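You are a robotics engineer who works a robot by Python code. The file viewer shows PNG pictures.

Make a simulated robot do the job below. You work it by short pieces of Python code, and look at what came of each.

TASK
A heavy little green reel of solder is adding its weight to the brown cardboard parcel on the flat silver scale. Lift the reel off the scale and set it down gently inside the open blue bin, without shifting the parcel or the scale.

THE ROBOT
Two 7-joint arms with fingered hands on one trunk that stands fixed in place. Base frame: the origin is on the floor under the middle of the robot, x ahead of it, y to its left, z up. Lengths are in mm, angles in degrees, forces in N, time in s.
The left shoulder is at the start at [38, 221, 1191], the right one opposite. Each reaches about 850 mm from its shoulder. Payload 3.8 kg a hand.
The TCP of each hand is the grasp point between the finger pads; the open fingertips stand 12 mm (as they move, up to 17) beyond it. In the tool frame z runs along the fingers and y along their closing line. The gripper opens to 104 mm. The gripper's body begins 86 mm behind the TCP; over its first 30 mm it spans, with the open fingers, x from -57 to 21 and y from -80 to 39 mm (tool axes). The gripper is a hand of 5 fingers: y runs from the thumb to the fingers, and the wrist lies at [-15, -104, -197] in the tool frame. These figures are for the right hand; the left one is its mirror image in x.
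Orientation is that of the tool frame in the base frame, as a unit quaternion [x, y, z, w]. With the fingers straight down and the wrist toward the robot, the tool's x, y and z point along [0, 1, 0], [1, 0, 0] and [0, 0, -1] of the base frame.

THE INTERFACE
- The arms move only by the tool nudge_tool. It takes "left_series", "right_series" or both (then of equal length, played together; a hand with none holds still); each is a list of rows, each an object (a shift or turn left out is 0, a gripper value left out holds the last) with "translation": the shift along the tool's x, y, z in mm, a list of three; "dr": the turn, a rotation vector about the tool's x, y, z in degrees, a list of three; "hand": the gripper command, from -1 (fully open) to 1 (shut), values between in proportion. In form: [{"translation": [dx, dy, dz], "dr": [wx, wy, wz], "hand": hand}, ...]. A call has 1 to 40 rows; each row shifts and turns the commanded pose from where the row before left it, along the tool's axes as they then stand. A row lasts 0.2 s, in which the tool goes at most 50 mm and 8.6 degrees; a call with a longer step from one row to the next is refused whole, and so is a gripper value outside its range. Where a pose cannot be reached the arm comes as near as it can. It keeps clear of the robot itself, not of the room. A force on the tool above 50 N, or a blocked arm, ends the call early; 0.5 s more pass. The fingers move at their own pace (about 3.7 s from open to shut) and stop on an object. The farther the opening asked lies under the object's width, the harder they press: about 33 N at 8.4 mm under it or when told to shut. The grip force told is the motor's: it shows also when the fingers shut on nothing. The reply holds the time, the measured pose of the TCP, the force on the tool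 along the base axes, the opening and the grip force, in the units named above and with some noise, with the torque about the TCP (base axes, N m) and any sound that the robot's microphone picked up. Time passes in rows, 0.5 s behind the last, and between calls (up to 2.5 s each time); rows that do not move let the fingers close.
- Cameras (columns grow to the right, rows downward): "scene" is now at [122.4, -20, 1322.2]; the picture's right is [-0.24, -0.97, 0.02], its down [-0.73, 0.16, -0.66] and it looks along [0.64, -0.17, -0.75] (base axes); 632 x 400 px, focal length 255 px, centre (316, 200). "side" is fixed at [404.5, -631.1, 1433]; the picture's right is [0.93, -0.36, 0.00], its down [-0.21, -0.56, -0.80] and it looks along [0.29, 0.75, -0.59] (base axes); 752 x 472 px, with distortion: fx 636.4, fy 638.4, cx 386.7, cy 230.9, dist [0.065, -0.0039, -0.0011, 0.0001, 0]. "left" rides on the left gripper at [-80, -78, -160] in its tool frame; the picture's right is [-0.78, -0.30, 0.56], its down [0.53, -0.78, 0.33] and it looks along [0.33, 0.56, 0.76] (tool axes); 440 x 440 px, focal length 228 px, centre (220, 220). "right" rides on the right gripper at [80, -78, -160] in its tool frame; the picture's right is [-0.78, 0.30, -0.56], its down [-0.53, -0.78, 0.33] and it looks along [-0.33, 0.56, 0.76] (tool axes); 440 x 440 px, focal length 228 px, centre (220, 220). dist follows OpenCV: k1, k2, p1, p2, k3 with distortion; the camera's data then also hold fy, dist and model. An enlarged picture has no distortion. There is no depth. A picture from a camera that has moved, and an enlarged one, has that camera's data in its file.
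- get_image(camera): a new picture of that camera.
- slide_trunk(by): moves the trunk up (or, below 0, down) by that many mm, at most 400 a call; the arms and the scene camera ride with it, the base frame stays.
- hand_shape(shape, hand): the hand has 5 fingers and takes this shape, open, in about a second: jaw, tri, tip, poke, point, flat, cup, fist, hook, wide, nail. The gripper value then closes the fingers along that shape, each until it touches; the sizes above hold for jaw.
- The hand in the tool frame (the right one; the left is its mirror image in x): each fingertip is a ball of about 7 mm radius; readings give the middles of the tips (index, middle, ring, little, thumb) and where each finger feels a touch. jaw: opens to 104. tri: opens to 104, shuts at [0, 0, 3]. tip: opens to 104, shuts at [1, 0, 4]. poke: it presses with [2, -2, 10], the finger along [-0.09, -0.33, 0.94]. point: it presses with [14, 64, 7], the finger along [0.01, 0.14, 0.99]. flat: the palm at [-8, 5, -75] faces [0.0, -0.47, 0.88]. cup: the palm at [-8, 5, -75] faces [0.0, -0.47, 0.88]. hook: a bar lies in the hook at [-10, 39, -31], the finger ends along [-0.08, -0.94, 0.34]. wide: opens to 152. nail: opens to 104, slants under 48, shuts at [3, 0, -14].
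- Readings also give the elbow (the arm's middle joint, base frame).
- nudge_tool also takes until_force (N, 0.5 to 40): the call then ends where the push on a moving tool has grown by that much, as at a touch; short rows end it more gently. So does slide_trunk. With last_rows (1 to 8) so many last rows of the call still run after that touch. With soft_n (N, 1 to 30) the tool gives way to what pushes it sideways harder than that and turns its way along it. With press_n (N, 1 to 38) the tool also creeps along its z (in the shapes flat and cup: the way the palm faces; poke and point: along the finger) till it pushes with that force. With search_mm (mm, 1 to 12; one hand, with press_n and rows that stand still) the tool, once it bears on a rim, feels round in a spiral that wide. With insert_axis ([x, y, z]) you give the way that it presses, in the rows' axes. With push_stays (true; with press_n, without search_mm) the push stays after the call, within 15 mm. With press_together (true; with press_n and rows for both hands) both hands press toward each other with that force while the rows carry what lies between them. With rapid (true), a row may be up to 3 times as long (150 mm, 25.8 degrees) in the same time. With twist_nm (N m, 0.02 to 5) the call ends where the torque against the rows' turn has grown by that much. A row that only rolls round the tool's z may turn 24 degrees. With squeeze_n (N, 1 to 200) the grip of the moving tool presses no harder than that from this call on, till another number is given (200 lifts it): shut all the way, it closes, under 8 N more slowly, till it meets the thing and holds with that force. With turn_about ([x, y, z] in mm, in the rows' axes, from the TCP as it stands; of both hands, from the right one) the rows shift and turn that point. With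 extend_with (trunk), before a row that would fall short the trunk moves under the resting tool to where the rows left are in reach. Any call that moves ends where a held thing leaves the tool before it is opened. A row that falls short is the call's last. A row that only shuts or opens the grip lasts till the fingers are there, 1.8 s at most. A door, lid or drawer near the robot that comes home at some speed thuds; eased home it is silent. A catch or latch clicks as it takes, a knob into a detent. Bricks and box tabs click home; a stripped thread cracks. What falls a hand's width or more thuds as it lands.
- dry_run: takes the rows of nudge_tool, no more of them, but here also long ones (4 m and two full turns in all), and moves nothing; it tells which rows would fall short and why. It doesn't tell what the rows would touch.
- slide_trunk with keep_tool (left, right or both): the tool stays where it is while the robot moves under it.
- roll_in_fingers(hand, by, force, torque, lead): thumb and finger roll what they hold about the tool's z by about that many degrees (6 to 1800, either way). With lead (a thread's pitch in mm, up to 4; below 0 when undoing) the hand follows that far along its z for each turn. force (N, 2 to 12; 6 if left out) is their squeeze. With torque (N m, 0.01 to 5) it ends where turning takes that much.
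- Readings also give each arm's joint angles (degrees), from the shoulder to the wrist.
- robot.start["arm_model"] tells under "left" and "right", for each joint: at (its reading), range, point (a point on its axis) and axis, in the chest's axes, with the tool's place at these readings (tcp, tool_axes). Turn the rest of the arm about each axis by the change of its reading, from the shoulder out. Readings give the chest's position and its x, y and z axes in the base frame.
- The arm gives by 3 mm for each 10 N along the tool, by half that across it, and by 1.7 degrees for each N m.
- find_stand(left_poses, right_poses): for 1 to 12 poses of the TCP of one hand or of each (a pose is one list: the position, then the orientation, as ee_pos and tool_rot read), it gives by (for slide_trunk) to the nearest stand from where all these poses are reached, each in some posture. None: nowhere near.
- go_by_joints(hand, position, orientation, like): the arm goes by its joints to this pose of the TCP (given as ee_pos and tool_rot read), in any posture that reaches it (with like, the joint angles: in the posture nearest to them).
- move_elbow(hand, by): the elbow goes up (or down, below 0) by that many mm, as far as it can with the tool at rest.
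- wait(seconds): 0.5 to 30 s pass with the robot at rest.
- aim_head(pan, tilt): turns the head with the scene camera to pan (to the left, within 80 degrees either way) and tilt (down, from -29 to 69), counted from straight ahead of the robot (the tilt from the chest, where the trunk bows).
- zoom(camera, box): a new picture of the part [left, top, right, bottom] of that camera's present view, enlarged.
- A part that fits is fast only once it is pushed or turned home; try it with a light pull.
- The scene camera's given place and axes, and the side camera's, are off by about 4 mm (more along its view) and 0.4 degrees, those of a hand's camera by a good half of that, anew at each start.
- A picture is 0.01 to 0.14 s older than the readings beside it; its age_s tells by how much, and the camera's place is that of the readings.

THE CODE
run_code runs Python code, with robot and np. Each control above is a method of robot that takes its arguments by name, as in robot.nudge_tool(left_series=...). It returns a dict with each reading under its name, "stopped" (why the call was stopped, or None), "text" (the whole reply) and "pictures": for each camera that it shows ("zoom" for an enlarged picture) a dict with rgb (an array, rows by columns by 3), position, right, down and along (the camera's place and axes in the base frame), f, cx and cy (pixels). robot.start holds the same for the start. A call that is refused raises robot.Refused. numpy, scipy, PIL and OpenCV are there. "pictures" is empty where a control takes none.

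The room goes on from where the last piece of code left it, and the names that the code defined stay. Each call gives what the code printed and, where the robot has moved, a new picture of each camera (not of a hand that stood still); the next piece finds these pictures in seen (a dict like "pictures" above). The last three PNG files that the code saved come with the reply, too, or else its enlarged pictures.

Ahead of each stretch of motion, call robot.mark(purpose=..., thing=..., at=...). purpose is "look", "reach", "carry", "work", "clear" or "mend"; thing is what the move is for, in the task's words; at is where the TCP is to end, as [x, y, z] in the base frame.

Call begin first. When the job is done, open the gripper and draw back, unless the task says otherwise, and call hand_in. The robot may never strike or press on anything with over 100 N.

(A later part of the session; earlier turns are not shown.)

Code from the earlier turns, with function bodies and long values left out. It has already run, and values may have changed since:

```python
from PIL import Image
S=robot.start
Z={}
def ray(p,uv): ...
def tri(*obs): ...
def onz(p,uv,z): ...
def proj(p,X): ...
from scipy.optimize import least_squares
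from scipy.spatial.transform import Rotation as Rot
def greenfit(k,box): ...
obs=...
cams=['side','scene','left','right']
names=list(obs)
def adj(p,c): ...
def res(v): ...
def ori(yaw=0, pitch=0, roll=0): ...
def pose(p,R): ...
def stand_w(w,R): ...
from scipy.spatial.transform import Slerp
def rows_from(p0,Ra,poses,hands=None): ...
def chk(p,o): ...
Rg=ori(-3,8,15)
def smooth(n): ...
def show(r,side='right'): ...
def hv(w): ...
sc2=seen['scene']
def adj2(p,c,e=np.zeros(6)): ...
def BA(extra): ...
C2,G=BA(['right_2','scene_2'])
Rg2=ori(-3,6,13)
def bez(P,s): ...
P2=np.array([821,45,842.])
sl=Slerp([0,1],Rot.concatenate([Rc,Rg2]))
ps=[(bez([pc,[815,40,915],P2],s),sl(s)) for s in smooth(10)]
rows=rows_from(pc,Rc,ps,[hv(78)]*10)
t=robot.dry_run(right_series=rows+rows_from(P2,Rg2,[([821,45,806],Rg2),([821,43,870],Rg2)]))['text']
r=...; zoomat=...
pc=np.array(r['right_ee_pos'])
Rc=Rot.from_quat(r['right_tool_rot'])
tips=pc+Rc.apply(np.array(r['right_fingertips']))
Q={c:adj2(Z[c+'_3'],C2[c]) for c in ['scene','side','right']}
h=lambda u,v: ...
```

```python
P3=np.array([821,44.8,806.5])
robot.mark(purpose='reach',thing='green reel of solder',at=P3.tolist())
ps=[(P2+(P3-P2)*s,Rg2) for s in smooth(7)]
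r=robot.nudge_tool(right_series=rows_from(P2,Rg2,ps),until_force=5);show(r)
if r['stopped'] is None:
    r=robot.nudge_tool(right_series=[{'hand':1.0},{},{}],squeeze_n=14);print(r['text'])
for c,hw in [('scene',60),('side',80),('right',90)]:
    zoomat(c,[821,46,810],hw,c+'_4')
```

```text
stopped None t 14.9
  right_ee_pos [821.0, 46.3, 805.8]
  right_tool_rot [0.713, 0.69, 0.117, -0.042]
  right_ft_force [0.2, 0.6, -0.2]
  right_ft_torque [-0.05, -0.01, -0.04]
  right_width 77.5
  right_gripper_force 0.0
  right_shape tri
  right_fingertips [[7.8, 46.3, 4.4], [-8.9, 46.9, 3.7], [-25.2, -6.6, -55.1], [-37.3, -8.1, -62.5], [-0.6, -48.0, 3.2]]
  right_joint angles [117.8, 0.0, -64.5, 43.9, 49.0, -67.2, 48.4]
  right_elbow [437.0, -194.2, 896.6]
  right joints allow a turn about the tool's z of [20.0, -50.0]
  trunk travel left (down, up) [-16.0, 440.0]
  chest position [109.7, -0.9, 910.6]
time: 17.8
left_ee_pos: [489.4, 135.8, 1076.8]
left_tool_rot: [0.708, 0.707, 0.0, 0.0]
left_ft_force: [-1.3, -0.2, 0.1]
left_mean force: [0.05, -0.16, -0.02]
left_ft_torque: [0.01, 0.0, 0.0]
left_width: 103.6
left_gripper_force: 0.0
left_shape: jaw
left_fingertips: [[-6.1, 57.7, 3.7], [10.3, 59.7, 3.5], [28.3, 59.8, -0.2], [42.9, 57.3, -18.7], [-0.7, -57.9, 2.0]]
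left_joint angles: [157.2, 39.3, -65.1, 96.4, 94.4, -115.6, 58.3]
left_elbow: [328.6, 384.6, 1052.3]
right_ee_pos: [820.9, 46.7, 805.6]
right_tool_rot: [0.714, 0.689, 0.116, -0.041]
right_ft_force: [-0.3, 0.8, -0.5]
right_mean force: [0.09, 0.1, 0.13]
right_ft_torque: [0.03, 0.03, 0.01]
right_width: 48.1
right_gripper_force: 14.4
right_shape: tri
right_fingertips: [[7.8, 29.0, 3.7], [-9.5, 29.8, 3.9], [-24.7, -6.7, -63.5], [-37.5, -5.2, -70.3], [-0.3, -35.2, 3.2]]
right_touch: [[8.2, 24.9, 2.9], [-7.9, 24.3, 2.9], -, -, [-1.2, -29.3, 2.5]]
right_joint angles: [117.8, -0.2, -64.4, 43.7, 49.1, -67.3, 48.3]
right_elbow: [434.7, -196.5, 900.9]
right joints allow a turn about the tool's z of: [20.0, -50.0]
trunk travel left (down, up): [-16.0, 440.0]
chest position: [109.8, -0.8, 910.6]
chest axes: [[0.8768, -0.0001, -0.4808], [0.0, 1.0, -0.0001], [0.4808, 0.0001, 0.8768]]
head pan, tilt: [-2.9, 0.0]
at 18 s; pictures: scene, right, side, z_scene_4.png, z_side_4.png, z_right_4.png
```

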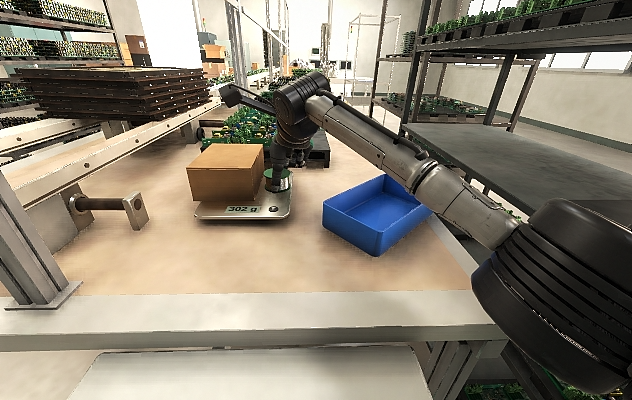

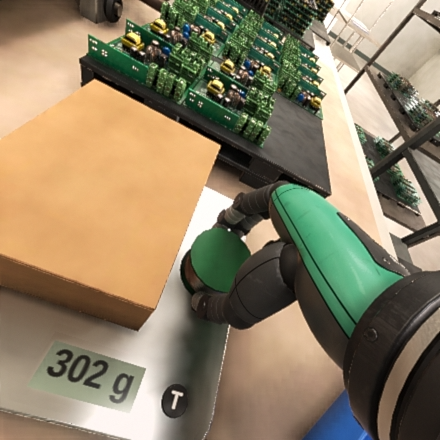

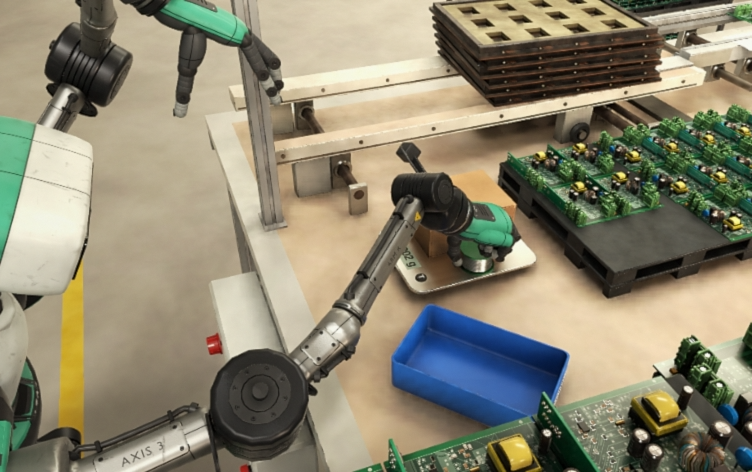

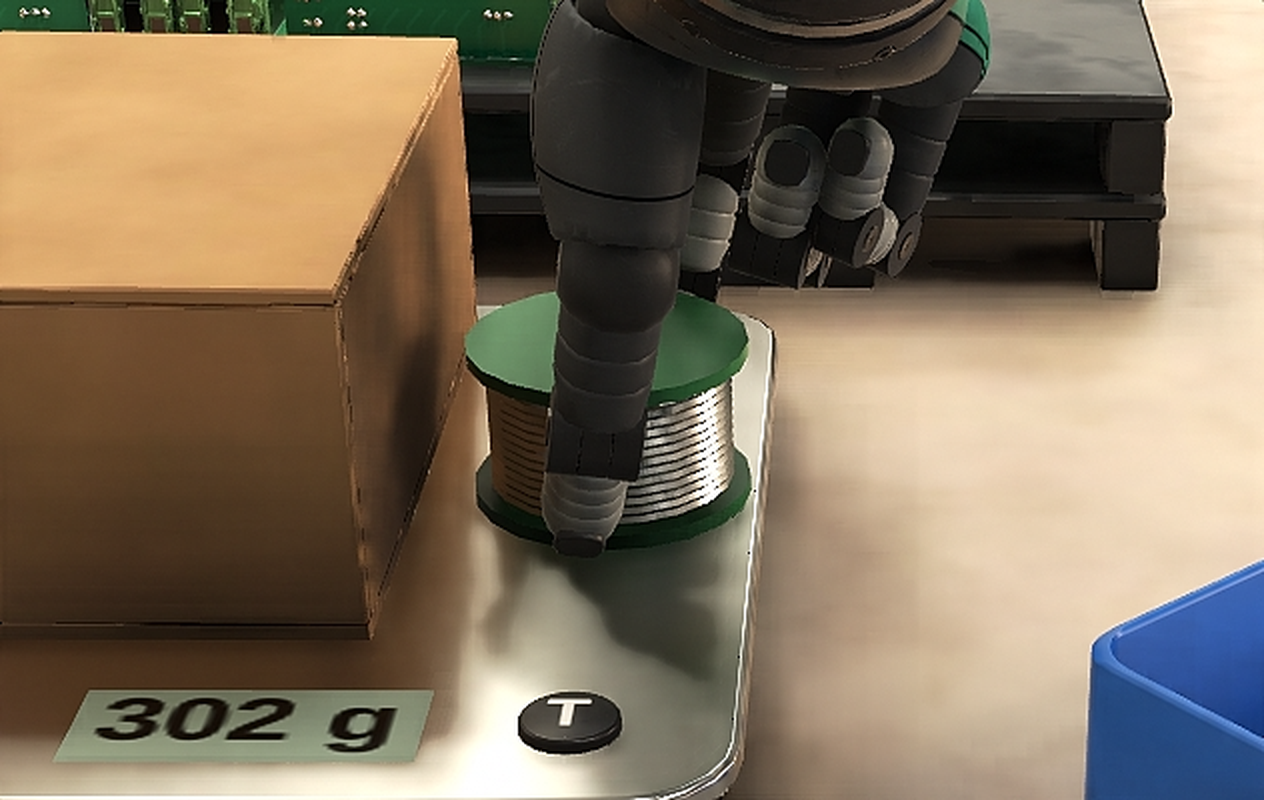

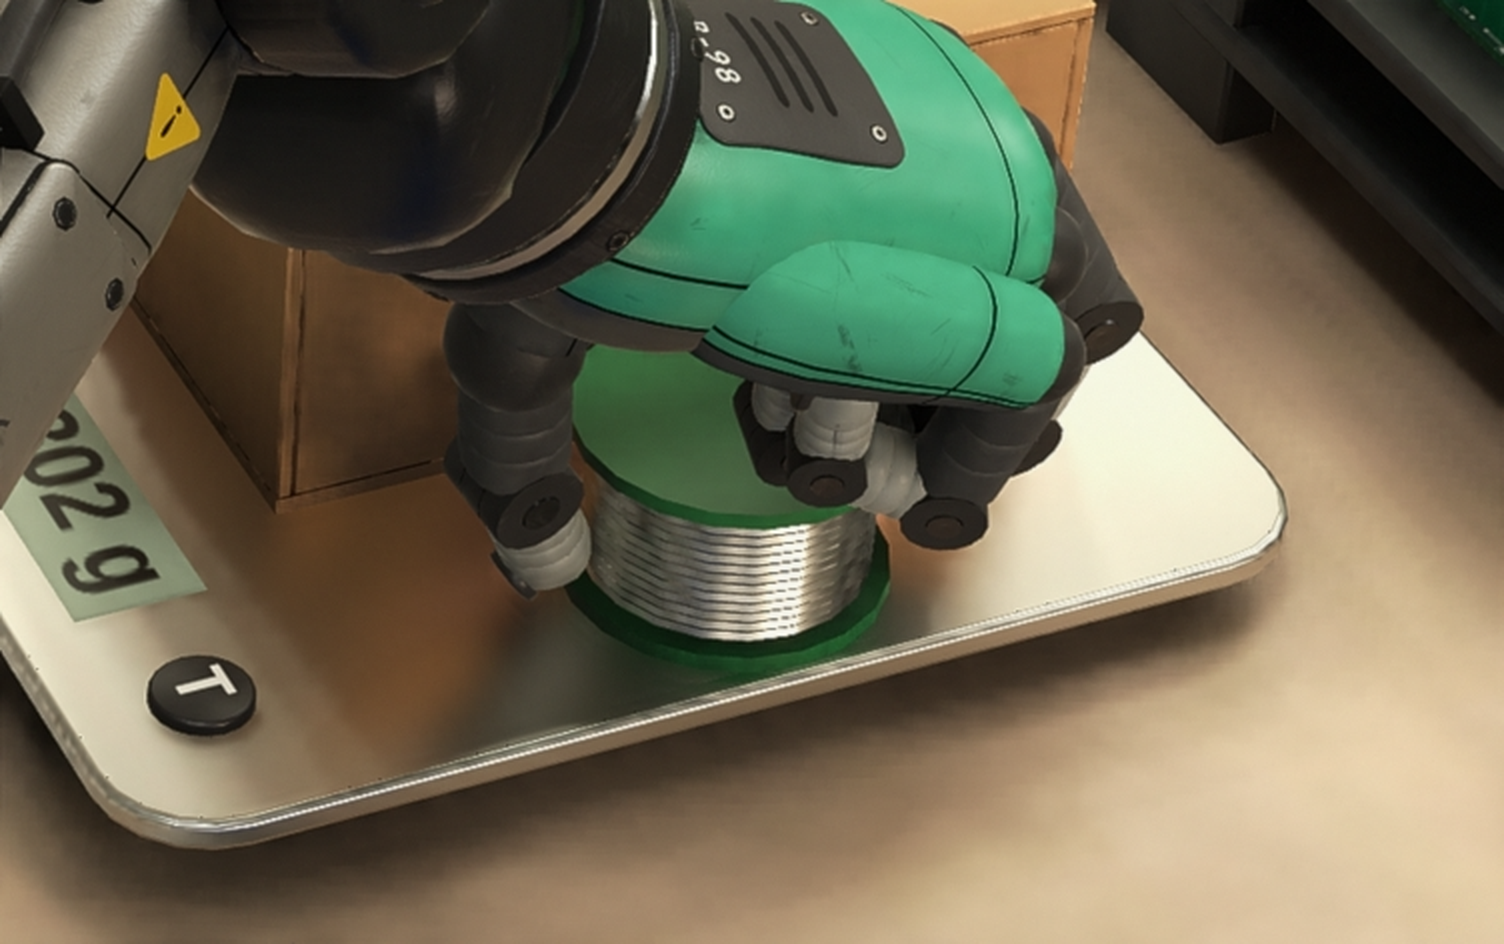

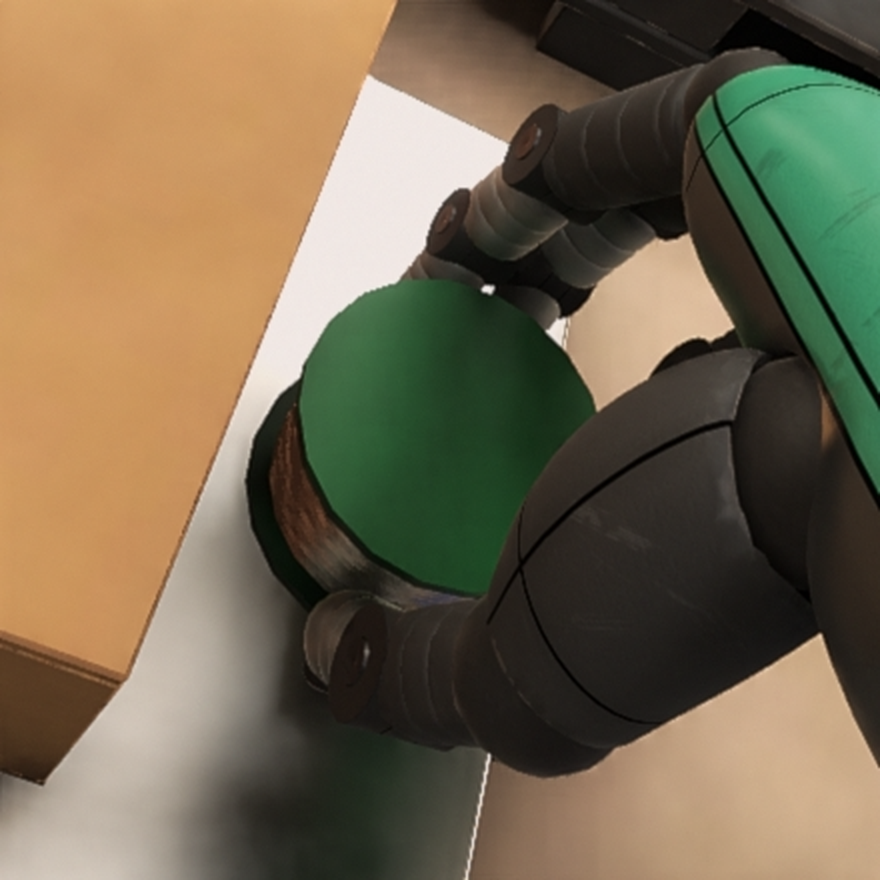

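```python
s0=adj2(S['pictures']['scene'],C2['scene']);s4=adj2(seen['scene'],C2['scene']);s2=adj2(sc2,C2['scene'])
print('shelf far-left corner',tri((s0,(333,68)),(s4,(402,125))))
print('caster',tri((s0,(392,345)),(s2,(395,254))),'brake',tri((s0,(398,354.5)),(s2,(403,268))))
print('low shelf near-left corner',tri((s0,(395,338)),(s2,(402,246))))
def ony(p,uv,y):
    o,d=ray(p,uv);return o+d*(y-o[1])/d[1]
for y in [-420,-440,-460]:
    print(y,ony(s0,(333,68),y).round(),ony(s0,(420,203),y).round(),ony(s4,(402,125),y).round(),ony(s4,(600,205),y).round())
AM=S['arm_model']['right']
def fk(q,rd):
    Cp=np.array(rd['chest position']);Ca=np.array(rd['chest axes']).T
    R=np.eye(3);t=np.zeros(3);pts=[]
    for i in range(7):
        a=np.array(AM['axis'][i]);p=np.array(AM['point'][i]);pts.append(R@p+t)
        Ri=Rot.from_rotvec(a/np.linalg.norm(a)*np.radians(q[i]-AM['at'][i])).as_matrix()
        t=R@(p-Ri@p)+t;R=R@Ri
    return Cp+Ca@(R@np.array(AM['tcp'])+t),Rot.from_matrix(Ca@R@np.array(AM['tool_axes']).T),Cp+np.array(pts)@Ca.T
def track(q,poses,rd):
    q=np.array(q,float);out=[]
    for p,R in poses:
        for _ in range(6):
            def e(q):
                a,b,_=fk(q,rd);return np.r_[(a-p)/300,(b*R.inv()).as_rotvec()]
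            e0=e(q);J=np.array([(e(q+np.eye(7)[i]*.01)-e0)/.01 for i in range(7)]).T
            q=q-np.linalg.pinv(J)@e0
        out.append((q.copy(),fk(q,rd)[2][3]))
    return out
q4=r['right_joint angles'];print(fk(q4,r)[0],fk(q4,r)[2][3])
Bc=(G['A']+G['B']+G['C']+G['D'])/4;ul=(G['B']+G['C']-G['A']-G['D']);ul/=np.linalg.norm(ul);us=np.cross([0,0,1],ul)
print('bin',Bc,np.degrees(np.arctan2(ul[1],ul[0])),(G['B']-Bc)@ul,(G['B']-Bc)@us)
for yaw in [-35,-48,-60]:
  for al in [0,20]:
    T=Bc+al*ul+8*us;T[2]=870
    ps=[(P3+(T-P3)*s,ori(-3+(yaw+3)*s,6,13)) for s in np.linspace(.1,1,10)]+[(T-[0,0,d],ori(yaw,6,13)) for d in (25,50,72)]
    o=track(q4,ps,r);print(yaw,al,T.round(),'elbow',o[9][1].round(),o[-1][1].round(),o[9][0].round(),o[-1][0].round())
```

```text
shelf far-left corner (array([1437.2, -445.7,  790. ]), [2.7, 2.7])
caster (array([ 305.5, -467.2,   -0. ]), [2.8, 2.8]) brake (array([ 252.4, -446.5,   81.7]), [1.0, 1.0])
low shelf near-left corner (array([ 323.6, -475.2,   57.3]), [6.3, 6.3])
-420 [1350. -420.  824.] [ 496. -420.  798.] [1378. -420.  804.] [ 608. -420.  864.]
-440 [1411. -440.  799.] [ 514. -440.  772.] [1430. -440.  793.] [ 622. -440.  856.]
-460 [1473. -460.  774.] [ 533. -460.  746.] [1481. -460.  782.] [ 636. -460.  848.]
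[820.46649451  45.59433101 807.11413372] [ 436.80753057 -194.06659496  899.86467473]
bin [ 718.98947789 -153.547299    816.35210674] -48.338223846521174 97.5587912496687 57.17440588155025
-35 0 [ 725. -148.  870.] elbow [ 406. -355.  898.] [ 397. -368.  863.] [ 117.   32.  -62.   90.   44. -101.   81.] [109.  35. -65.  95.  40. -96.  85.]
-35 20 [ 738. -163.  870.] elbow [ 405. -357.  898.] [ 396. -371.  864.] [117.  33. -62.  87.  44. -99.  78.] [110.  36. -64.  92.  40. -94.  83.]
-48 0 [ 725. -148.  870.] elbow [ 417. -331.  905.] [ 410. -345.  869.] [ 119.   27.  -64.   86.   40. -109.   91.] [ 111.   30.  -67.   91.   37. -105.   96.]
-48 20 [ 738. -163.  870.] elbow [ 415. -334.  906.] [ 409. -348.  870.] [ 119.   28.  -64.   83.   40. -106.   88.] [ 112.   31.  -67.   88.   37. -102.   93.]
-60 0 [ 725. -148.  870.] elbow [ 425. -306.  912.] [ 421. -319.  874.] [ 120.   22.  -66.   79.   37. -116.   99.] [ 113.   25.  -68.   85.   35. -112.  104.]
-60 20 [ 738. -163.  870.] elbow [ 424. -309.  913.] [ 420. -323.  876.] [ 121.   23.  -66.   77.   37. -113.   97.] [ 113.   26.  -68.   82.   35. -110.  102.]
at 18 s; pictures: none, as the robot has not moved
```

```python
P4=np.array([727,-151,850.]);Rb=ori(-47,6,13)
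ctrl=[P3,P3+[0,-2,62],[815,25,900],[727,-151,895],P4]
def sstep(x):x=min(max(x,0),1);return x*x*(3-2*x)
ps=[(bez(ctrl,s),ori(-3-44*sstep((s-.22)/.76),6,13)) for s in smooth(20)]
rows=rows_from(P3,Rg2,ps)
print(np.array([p for p,_ in ps]).round().tolist(),max(np.linalg.norm(x['dr']) for x in rows))
t=robot.dry_run(right_series=rows+rows_from(P4,Rb,[(P4-[0,0,58],Rb)]))['text'];print(t)
if 'every row' in t:
    robot.mark(purpose='carry',thing='green reel of solder',at=P4.tolist())
    r=robot.nudge_tool(right_series=rows+[{},{}]);show(r)
    for c,hw in [('scene',110),('side',130),('right',130)]:
        zoomat(c,[727,-151,825],hw,c+'_5')
```

```text
[[821.0, 45.0, 808.0], [821.0, 44.0, 813.0], [821.0, 44.0, 821.0], [820.0, 42.0, 830.0], [819.0, 39.0, 841.0], [817.0, 34.0, 851.0], [813.0, 25.0, 861.0], [807.0, 13.0, 870.0], [799.0, -4.0, 877.0], [789.0, -24.0, 882.0], [778.0, -47.0, 884.0], [767.0, -71.0, 884.0], [755.0, -94.0, 882.0], [745.0, -114.0, 878.0], [737.0, -130.0, 872.0], [732.0, -141.0, 866.0], [729.0, -147.0, 860.0], [727.0, -150.0, 855.0], [727.0, -151.0, 851.0], [727.0, -151.0, 850.0]] 6.335787013697778
every row is in reach
right fingertips at the last pose, as now bent (base frame): [[754.0, -166.0, 793.0], [743.0, -178.0, 790.0], [691.0, -168.0, 848.0], [682.0, -177.0, 851.0], [705.0, -125.0, 786.0]]
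stopped None t 22.3
  right_ee_pos [728.0, -151.0, 849.7]
  right_tool_rot [0.92, 0.372, 0.123, 0.007]
  right_ft_force [0.8, -0.9, -2.8]
  right_mean force [0.01, 0.23, -2.4]
  right_ft_torque [-0.01, 0.03, 0.0]
  right_width 47.5
  right_gripper_force 13.9
  right_shape tri
  right_fingertips [[7.8, 29.0, 3.7], [-9.5, 29.8, 3.9], [-25.1, -4.6, -65.2], [-37.4, -5.4, -70.7], [0.5, -34.5, 2.5]]
  right_touch [[8.3, 25.5, 2.9], [-8.0, 24.4, 4.0], None, None, [0.0, -30.4, 1.9]]
  right_joint angles [116.5, 28.8, -64.6, 87.3, 39.6, -106.4, 90.5]
  right_elbow [411.2, -341.0, 894.6]
  right joints allow a turn about the tool's z of [70.0, -160.0]
  trunk travel left (down, up) [-16.0, 440.0]
  chest position [109.8, -0.9, 911.0]
at 22 s; pictures: scene, right, side, z_scene_5.png, z_side_5.png, z_right_5.png
```

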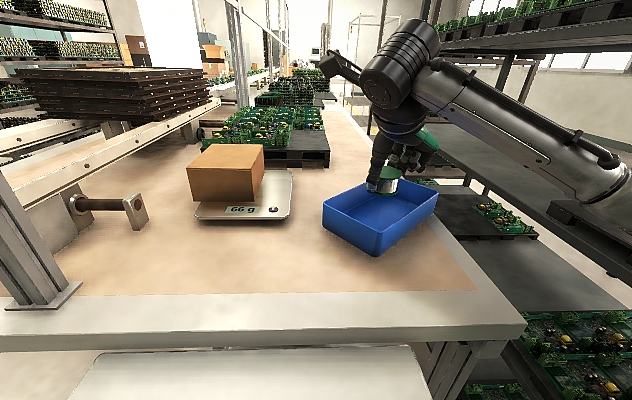

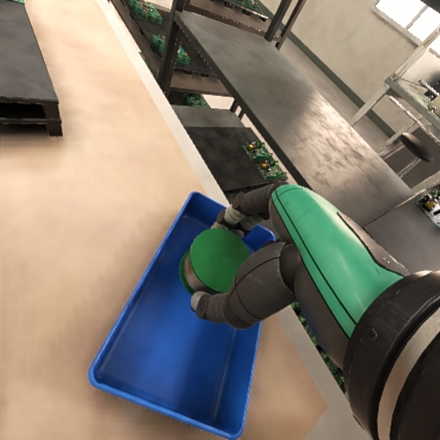

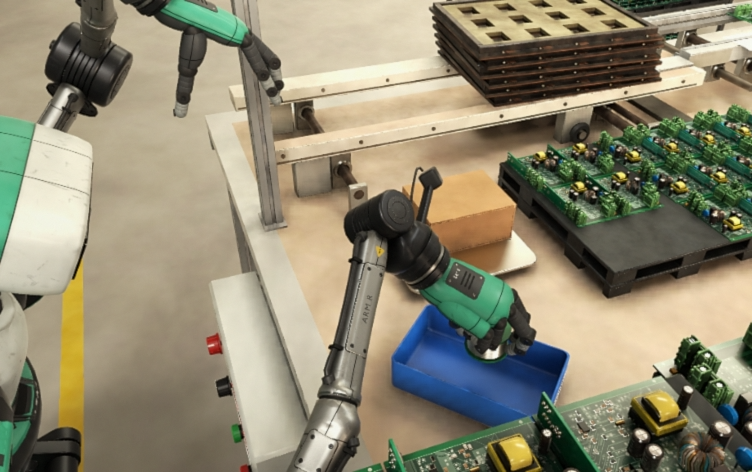

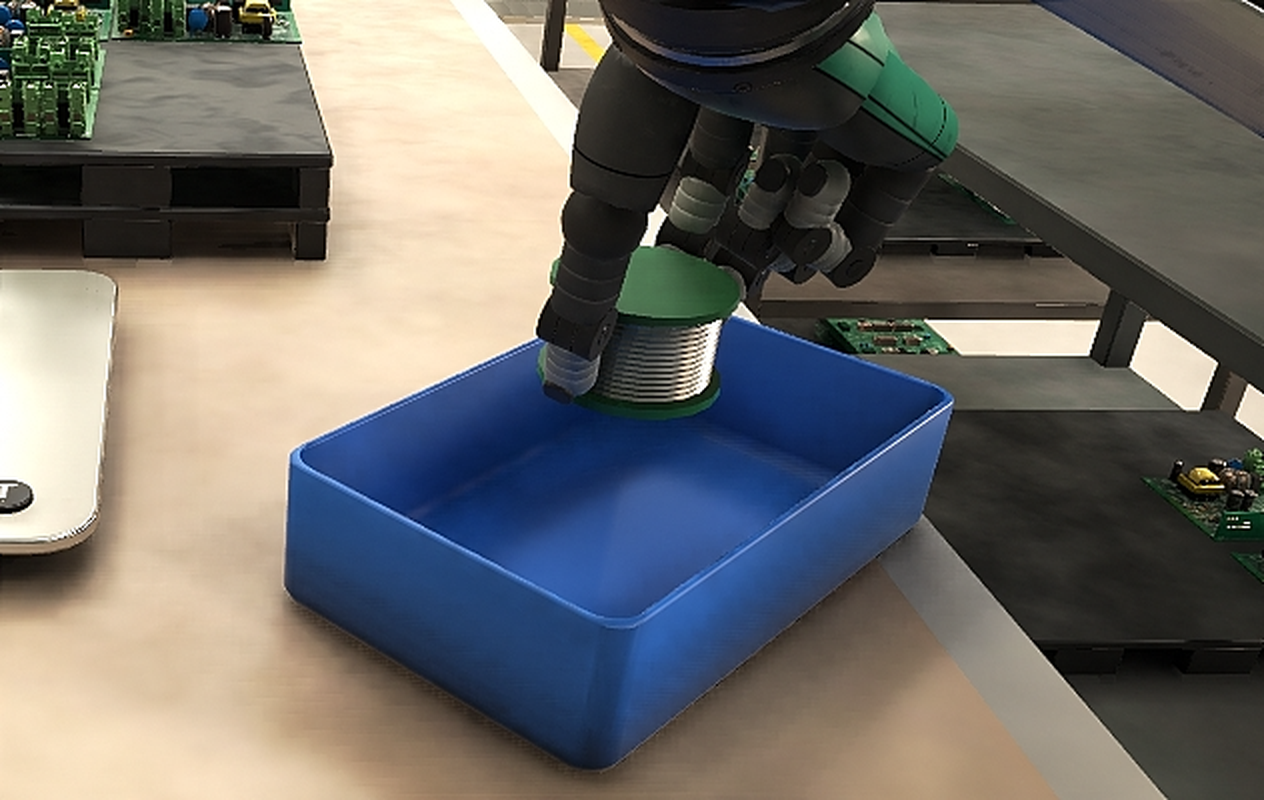

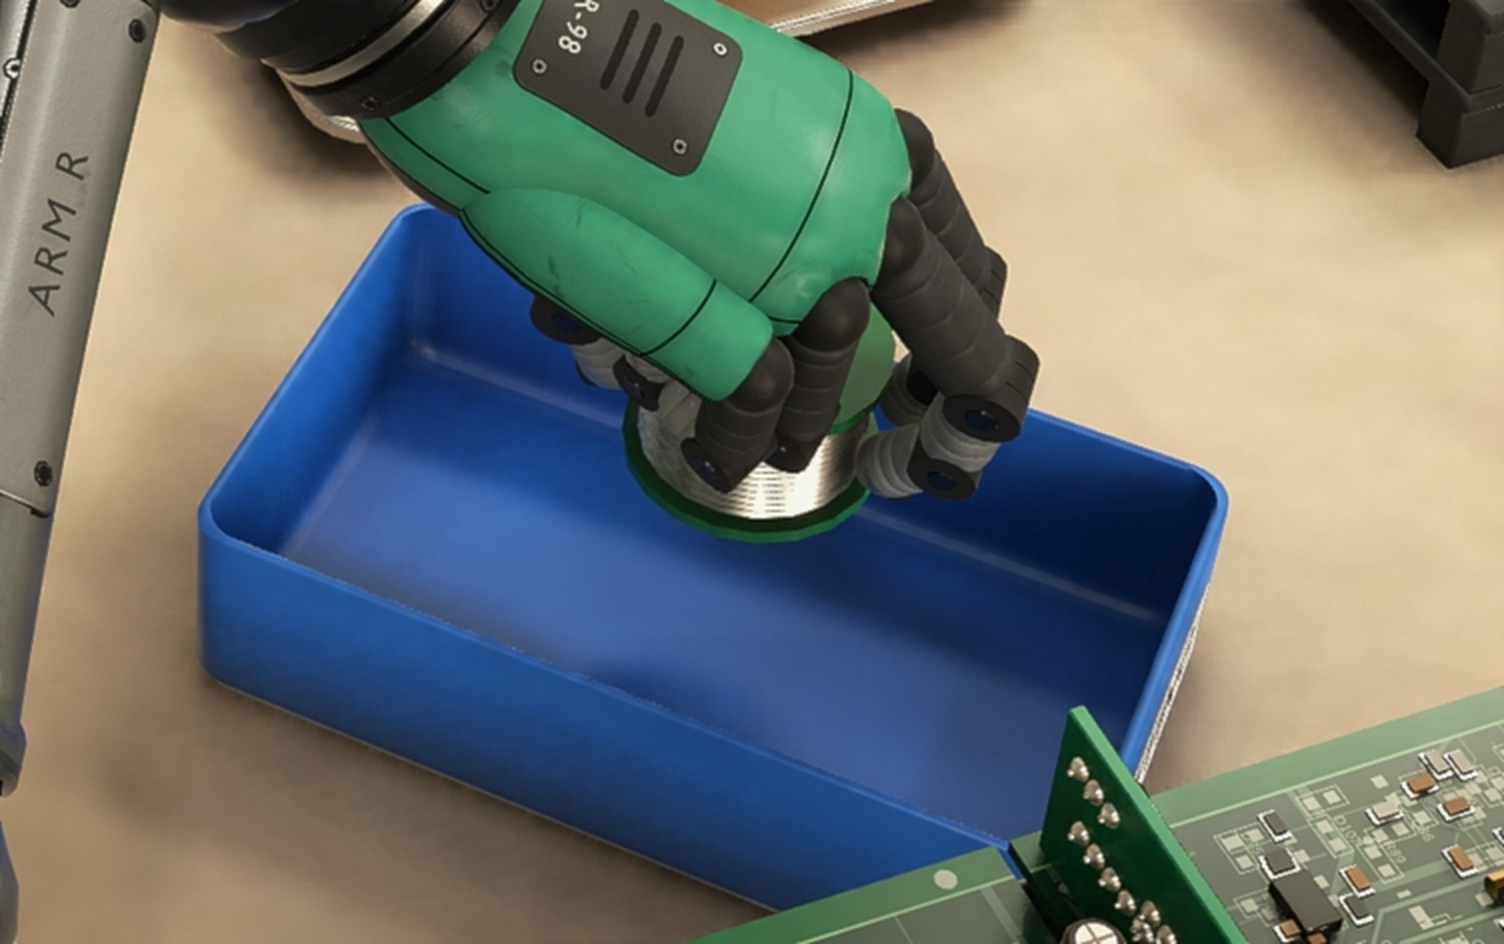

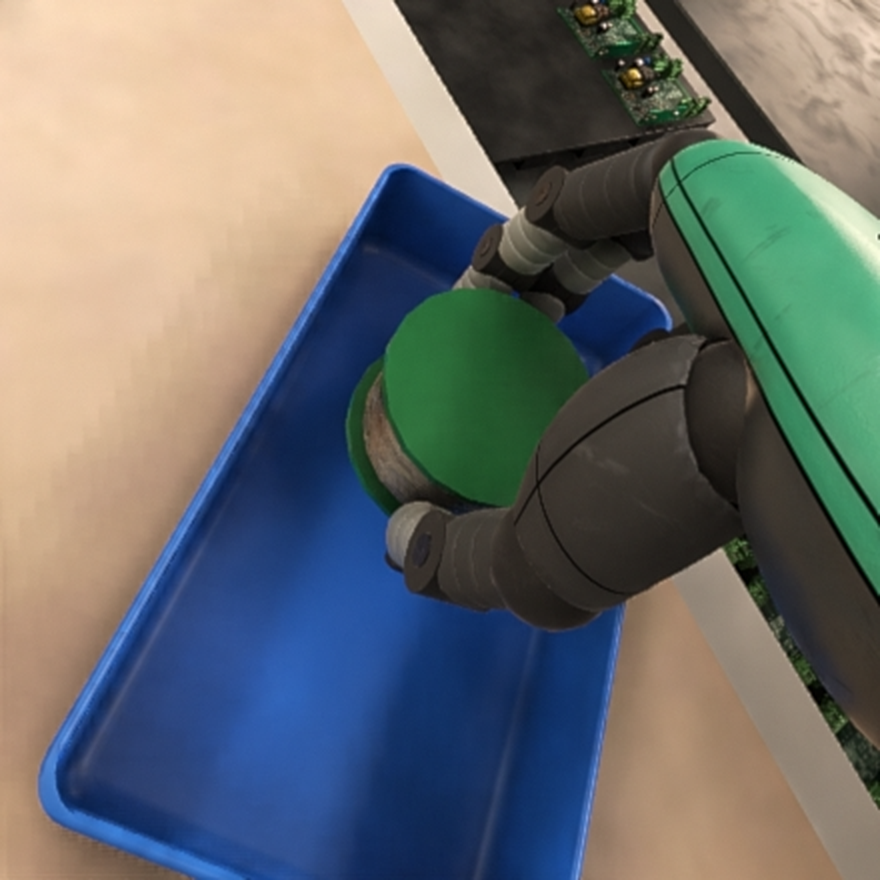

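```python
steps=[3,5,5,5,5,5,5,4,3,2.5,2]+[1.2]*16
zs=850-np.cumsum(steps);print(zs[-1])
robot.mark(purpose='carry',thing='green reel of solder',at=[727,-151,797])
r=robot.nudge_tool(right_series=rows_from(P4,Rb,[([727,-151,z],Rb) for z in zs]),until_force=3);show(r)
for c,hw in [('scene',110),('side',130),('right',130)]:
    zoomat(c,[727,-151,810],hw,c+'_6')
```

```text
786.3
stopped stopped in row 25 (right hand): the force on the tool changed by as much as was asked; the commanded pose now lies on the row's line, as far along as the tool got t 27.8
  right_ee_pos [728.5, -152.4, 792.2]
  right_tool_rot [0.92, 0.372, 0.123, 0.007]
  right_ft_force [0.2, 0.2, -1.3]
  right_ft_torque [0.0, 0.04, -0.02]
  right_width 47.0
  right_gripper_force 13.6
  right_shape tri
  right_fingertips [[7.8, 29.0, 3.7], [-9.5, 29.8, 3.9], [-25.1, -4.6, -65.2], [-37.4, -5.4, -70.7], [0.5, -35.2, 2.5]]
  right_touch [[7.9, 24.8, 2.3], [-7.8, 24.8, 4.7], None, None, [0.0, -29.7, 2.6]]
  right_joint angles [111.0, 31.2, -67.2, 91.0, 37.4, -102.7, 94.6]
  right_elbow [408.8, -350.2, 867.5]
  right joints allow a turn about the tool's z of [80.0, -170.0]
  trunk travel left (down, up) [-16.0, 440.0]
  chest position [109.8, -0.9, 910.4]
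at 28 s; pictures: scene, right, side, z_scene_6.png, z_side_6.png, z_right_6.png
```

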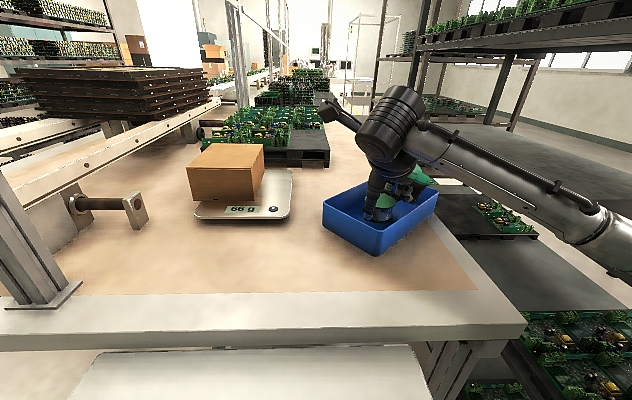

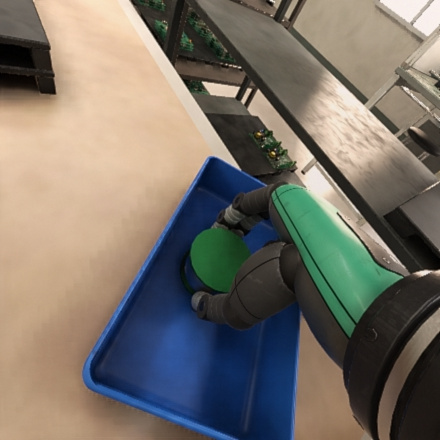

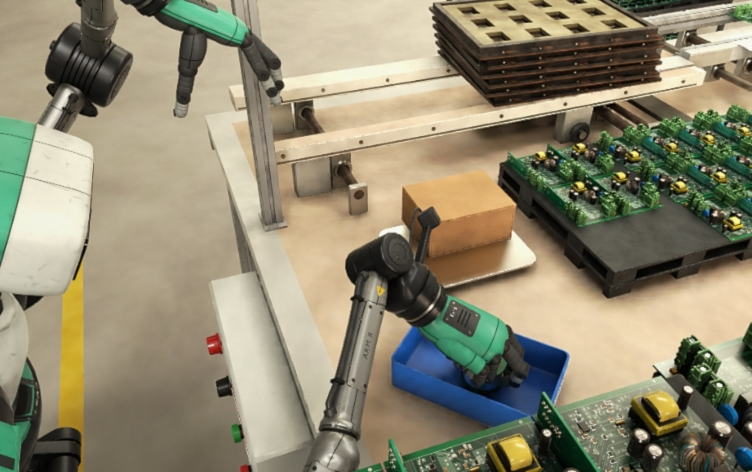

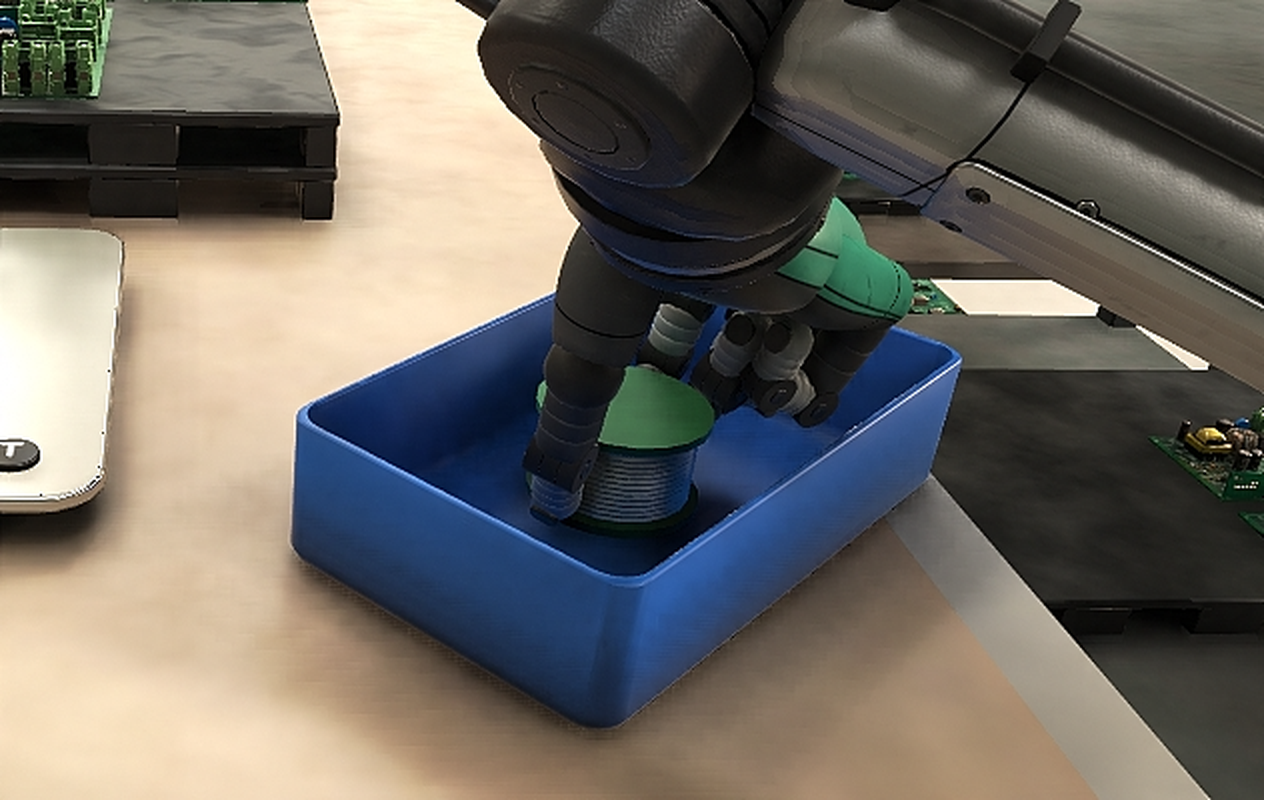

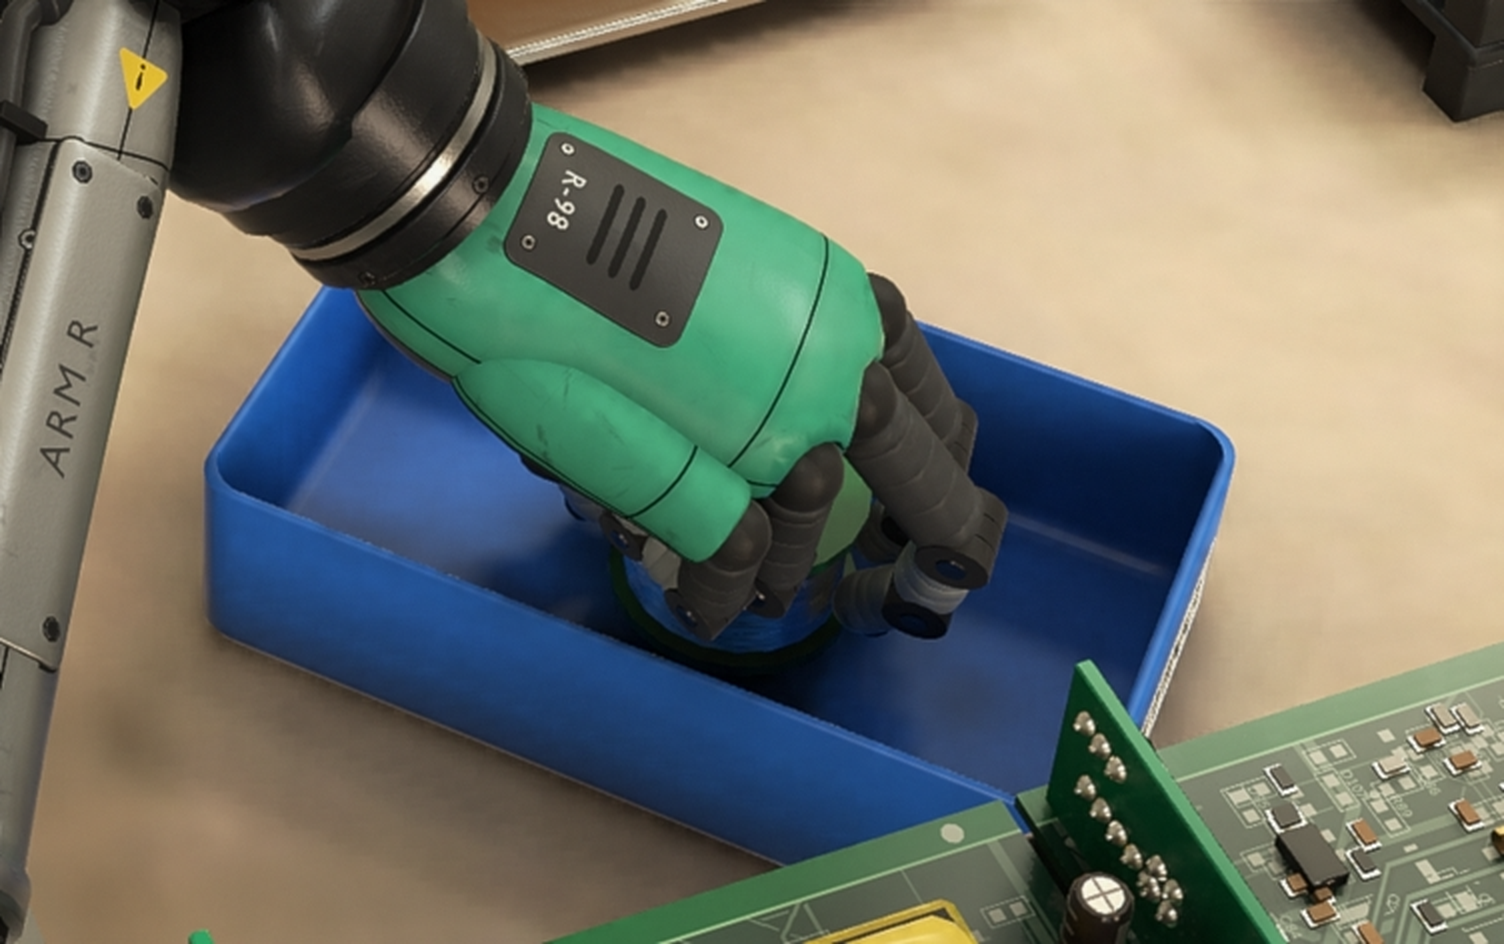

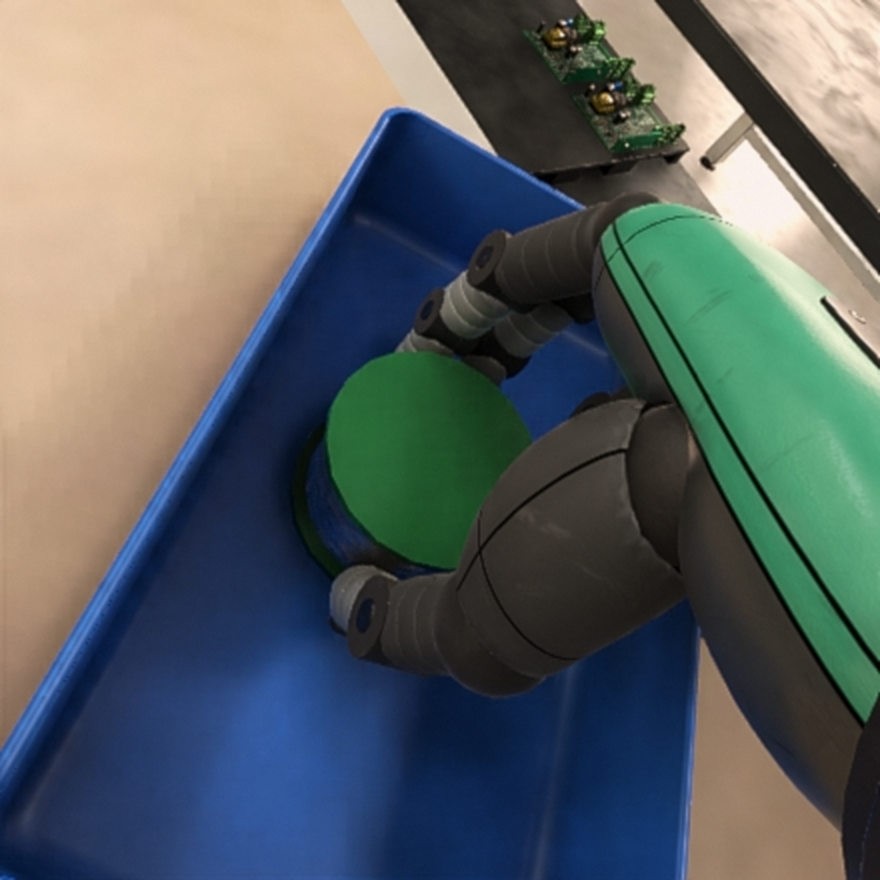

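```python
w=robot.wait(seconds=0.5);print(w['right_mean force'] if 'right_mean force' in w else w['right_ft_force'],w['right_ee_pos'])
Q={c:adj2(Z[c+'_6'],C2[c]) for c in ['scene','side','right']}
k=tri((Q['scene'],h(822,408)),(Q['side'],h(688,608)));print('knuckle',k,(k[0]-Bc)@us)
print('D top',tri((Q['scene'],h(627,583)),(Q['side'],h(207,472))),'D bottom',tri((Q['scene'],h(603,727)),(Q['side'],h(210,618))))
print('reel top',tri((Q['scene'],h(626,404)),(Q['right'],h(432,459))))
```

```text
[-0.11, -0.26, -0.58] [728.6, -152.4, 792.2]
knuckle (array([ 687.9, -195.8,  826.1]), [0.2, 0.2]) -51.31310759625061
D top (array([ 611.4, -118.2,  818.3]), [0.2, 0.2]) D bottom (array([ 612.1, -119.3,  771.1]), [0.4, 0.4])
reel top (array([ 724.6, -149.5,  806.2]), [1.1, 1.1])
at 28 s; pictures: scene, side
```

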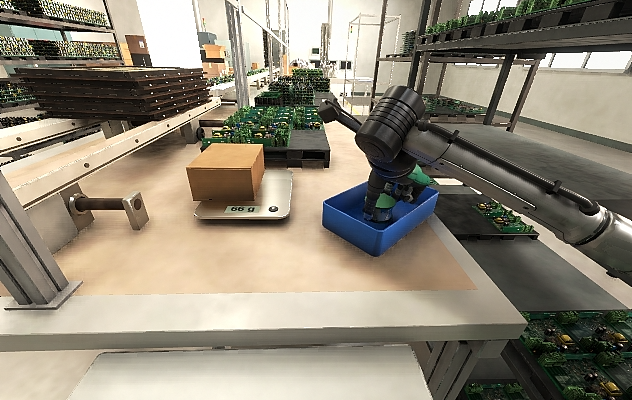

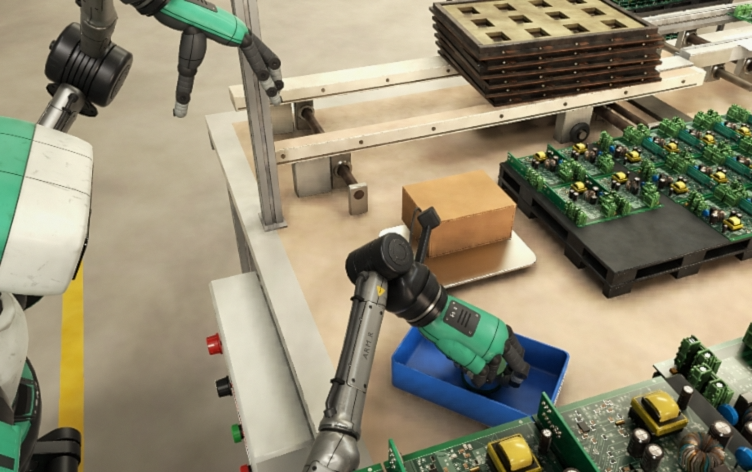

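```python
p5=np.array(w['right_ee_pos']);P6=np.array([715,-125,945.])
ps=[(bez([p5,p5+[0,0,70],p5+[0,0,115],P6],s),ori(-47+17*sstep((s-.35)/.65),6+6*sstep((s-.35)/.65),13)) for s in smooth(11)]
o=track(w['right_joint angles'],ps,w);print([e.round().tolist() for _,e in o],o[-1][0].round())
rows=rows_from(p5,Rb,ps,[None]*5+[-1]*6)
t=robot.dry_run(right_series=rows)['text'];print(t)
if 'every row' in t and min(e[1] for _,e in o)>-365:
    robot.mark(purpose='clear',thing='green reel of solder',at=P6.tolist())
    r=robot.nudge_tool(right_series=[{'hand':hv(76)}]);print(r['stopped'],r['right_width'],r.get('right_touch'))
    if r['right_width']>68:
        r=robot.nudge_tool(right_series=rows);print(r['text'])
    zoomat('scene',[760,-40,800],150,'scene_7')
    a=robot.zoom(camera='side',box=[370,150,550,310])['pictures']['zoom']
    b=robot.zoom(camera='side',box=[370,290,600,440])['pictures']['zoom']
    Image.fromarray(np.vstack([np.hstack([Z['side']['rgb'],a['rgb']]),np.hstack([Z['side_bin']['rgb'],b['rgb']])])).save('cmp.png')
```

```text
[[409.0, -348.0, 870.0], [410.0, -346.0, 876.0], [412.0, -343.0, 884.0], [414.0, -339.0, 895.0], [415.0, -335.0, 905.0], [414.0, -337.0, 913.0], [411.0, -341.0, 919.0], [410.0, -344.0, 924.0], [409.0, -344.0, 928.0], [410.0, -341.0, 932.0], [410.0, -339.0, 934.0]] [ 125.   29.  -61.   89.   44. -102.   76.]
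every row is in reach
right fingertips at the last pose, as now bent (base frame): [[743.0, -130.0, 949.0], [737.0, -146.0, 945.0], [681.0, -150.0, 1000.0], [673.0, -160.0, 1003.0], [685.0, -106.0, 935.0]]
None 76.4 None
time: 32.6
left_ee_pos: [489.3, 135.6, 1076.9]
left_tool_rot: [0.708, 0.707, 0.0, 0.0]
left_ft_force: [-0.3, -1.1, 1.1]
left_ft_torque: [-0.01, -0.01, -0.02]
left_width: 103.6
left_gripper_force: 0.0
left_shape: jaw
left_fingertips: [[-6.1, 57.7, 3.7], [10.3, 59.7, 3.5], [28.3, 59.8, -0.2], [42.9, 57.3, -18.7], [-0.7, -57.9, 2.0]]
left_joint angles: [157.2, 39.3, -65.1, 96.4, 94.4, -115.6, 58.3]
left_elbow: [328.0, 386.5, 1052.6]
right_ee_pos: [713.4, -122.7, 945.2]
right_tool_rot: [0.849, 0.506, 0.149, 0.031]
right_ft_force: [-0.5, 0.7, 0.5]
right_ft_torque: [-0.02, -0.02, 0.01]
right_width: 103.8
right_gripper_force: 0.0
right_shape: tri
right_fingertips: [[9.0, 58.7, 3.3], [-9.2, 59.4, 3.9], [-24.4, -6.5, -56.0], [-35.5, -8.9, -61.4], [-0.6, -59.4, 1.5]]
right_joint angles: [124.0, 28.5, -60.0, 88.9, 44.0, -102.7, 74.9]
right_elbow: [410.3, -337.1, 930.8]
right joints allow a turn about the tool's z of: [80.0, -140.0]
trunk travel left (down, up): [-16.0, 440.0]
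chest position: [109.7, -1.0, 910.6]
chest axes: [[0.8769, 0.0, -0.4807], [0.0, 1.0, 0.0001], [0.4807, -0.0001, 0.8769]]
head pan, tilt: [-2.9, 0.0]
at 33 s; pictures: scene, right, side, z_scene_7.png, cmp.png
```

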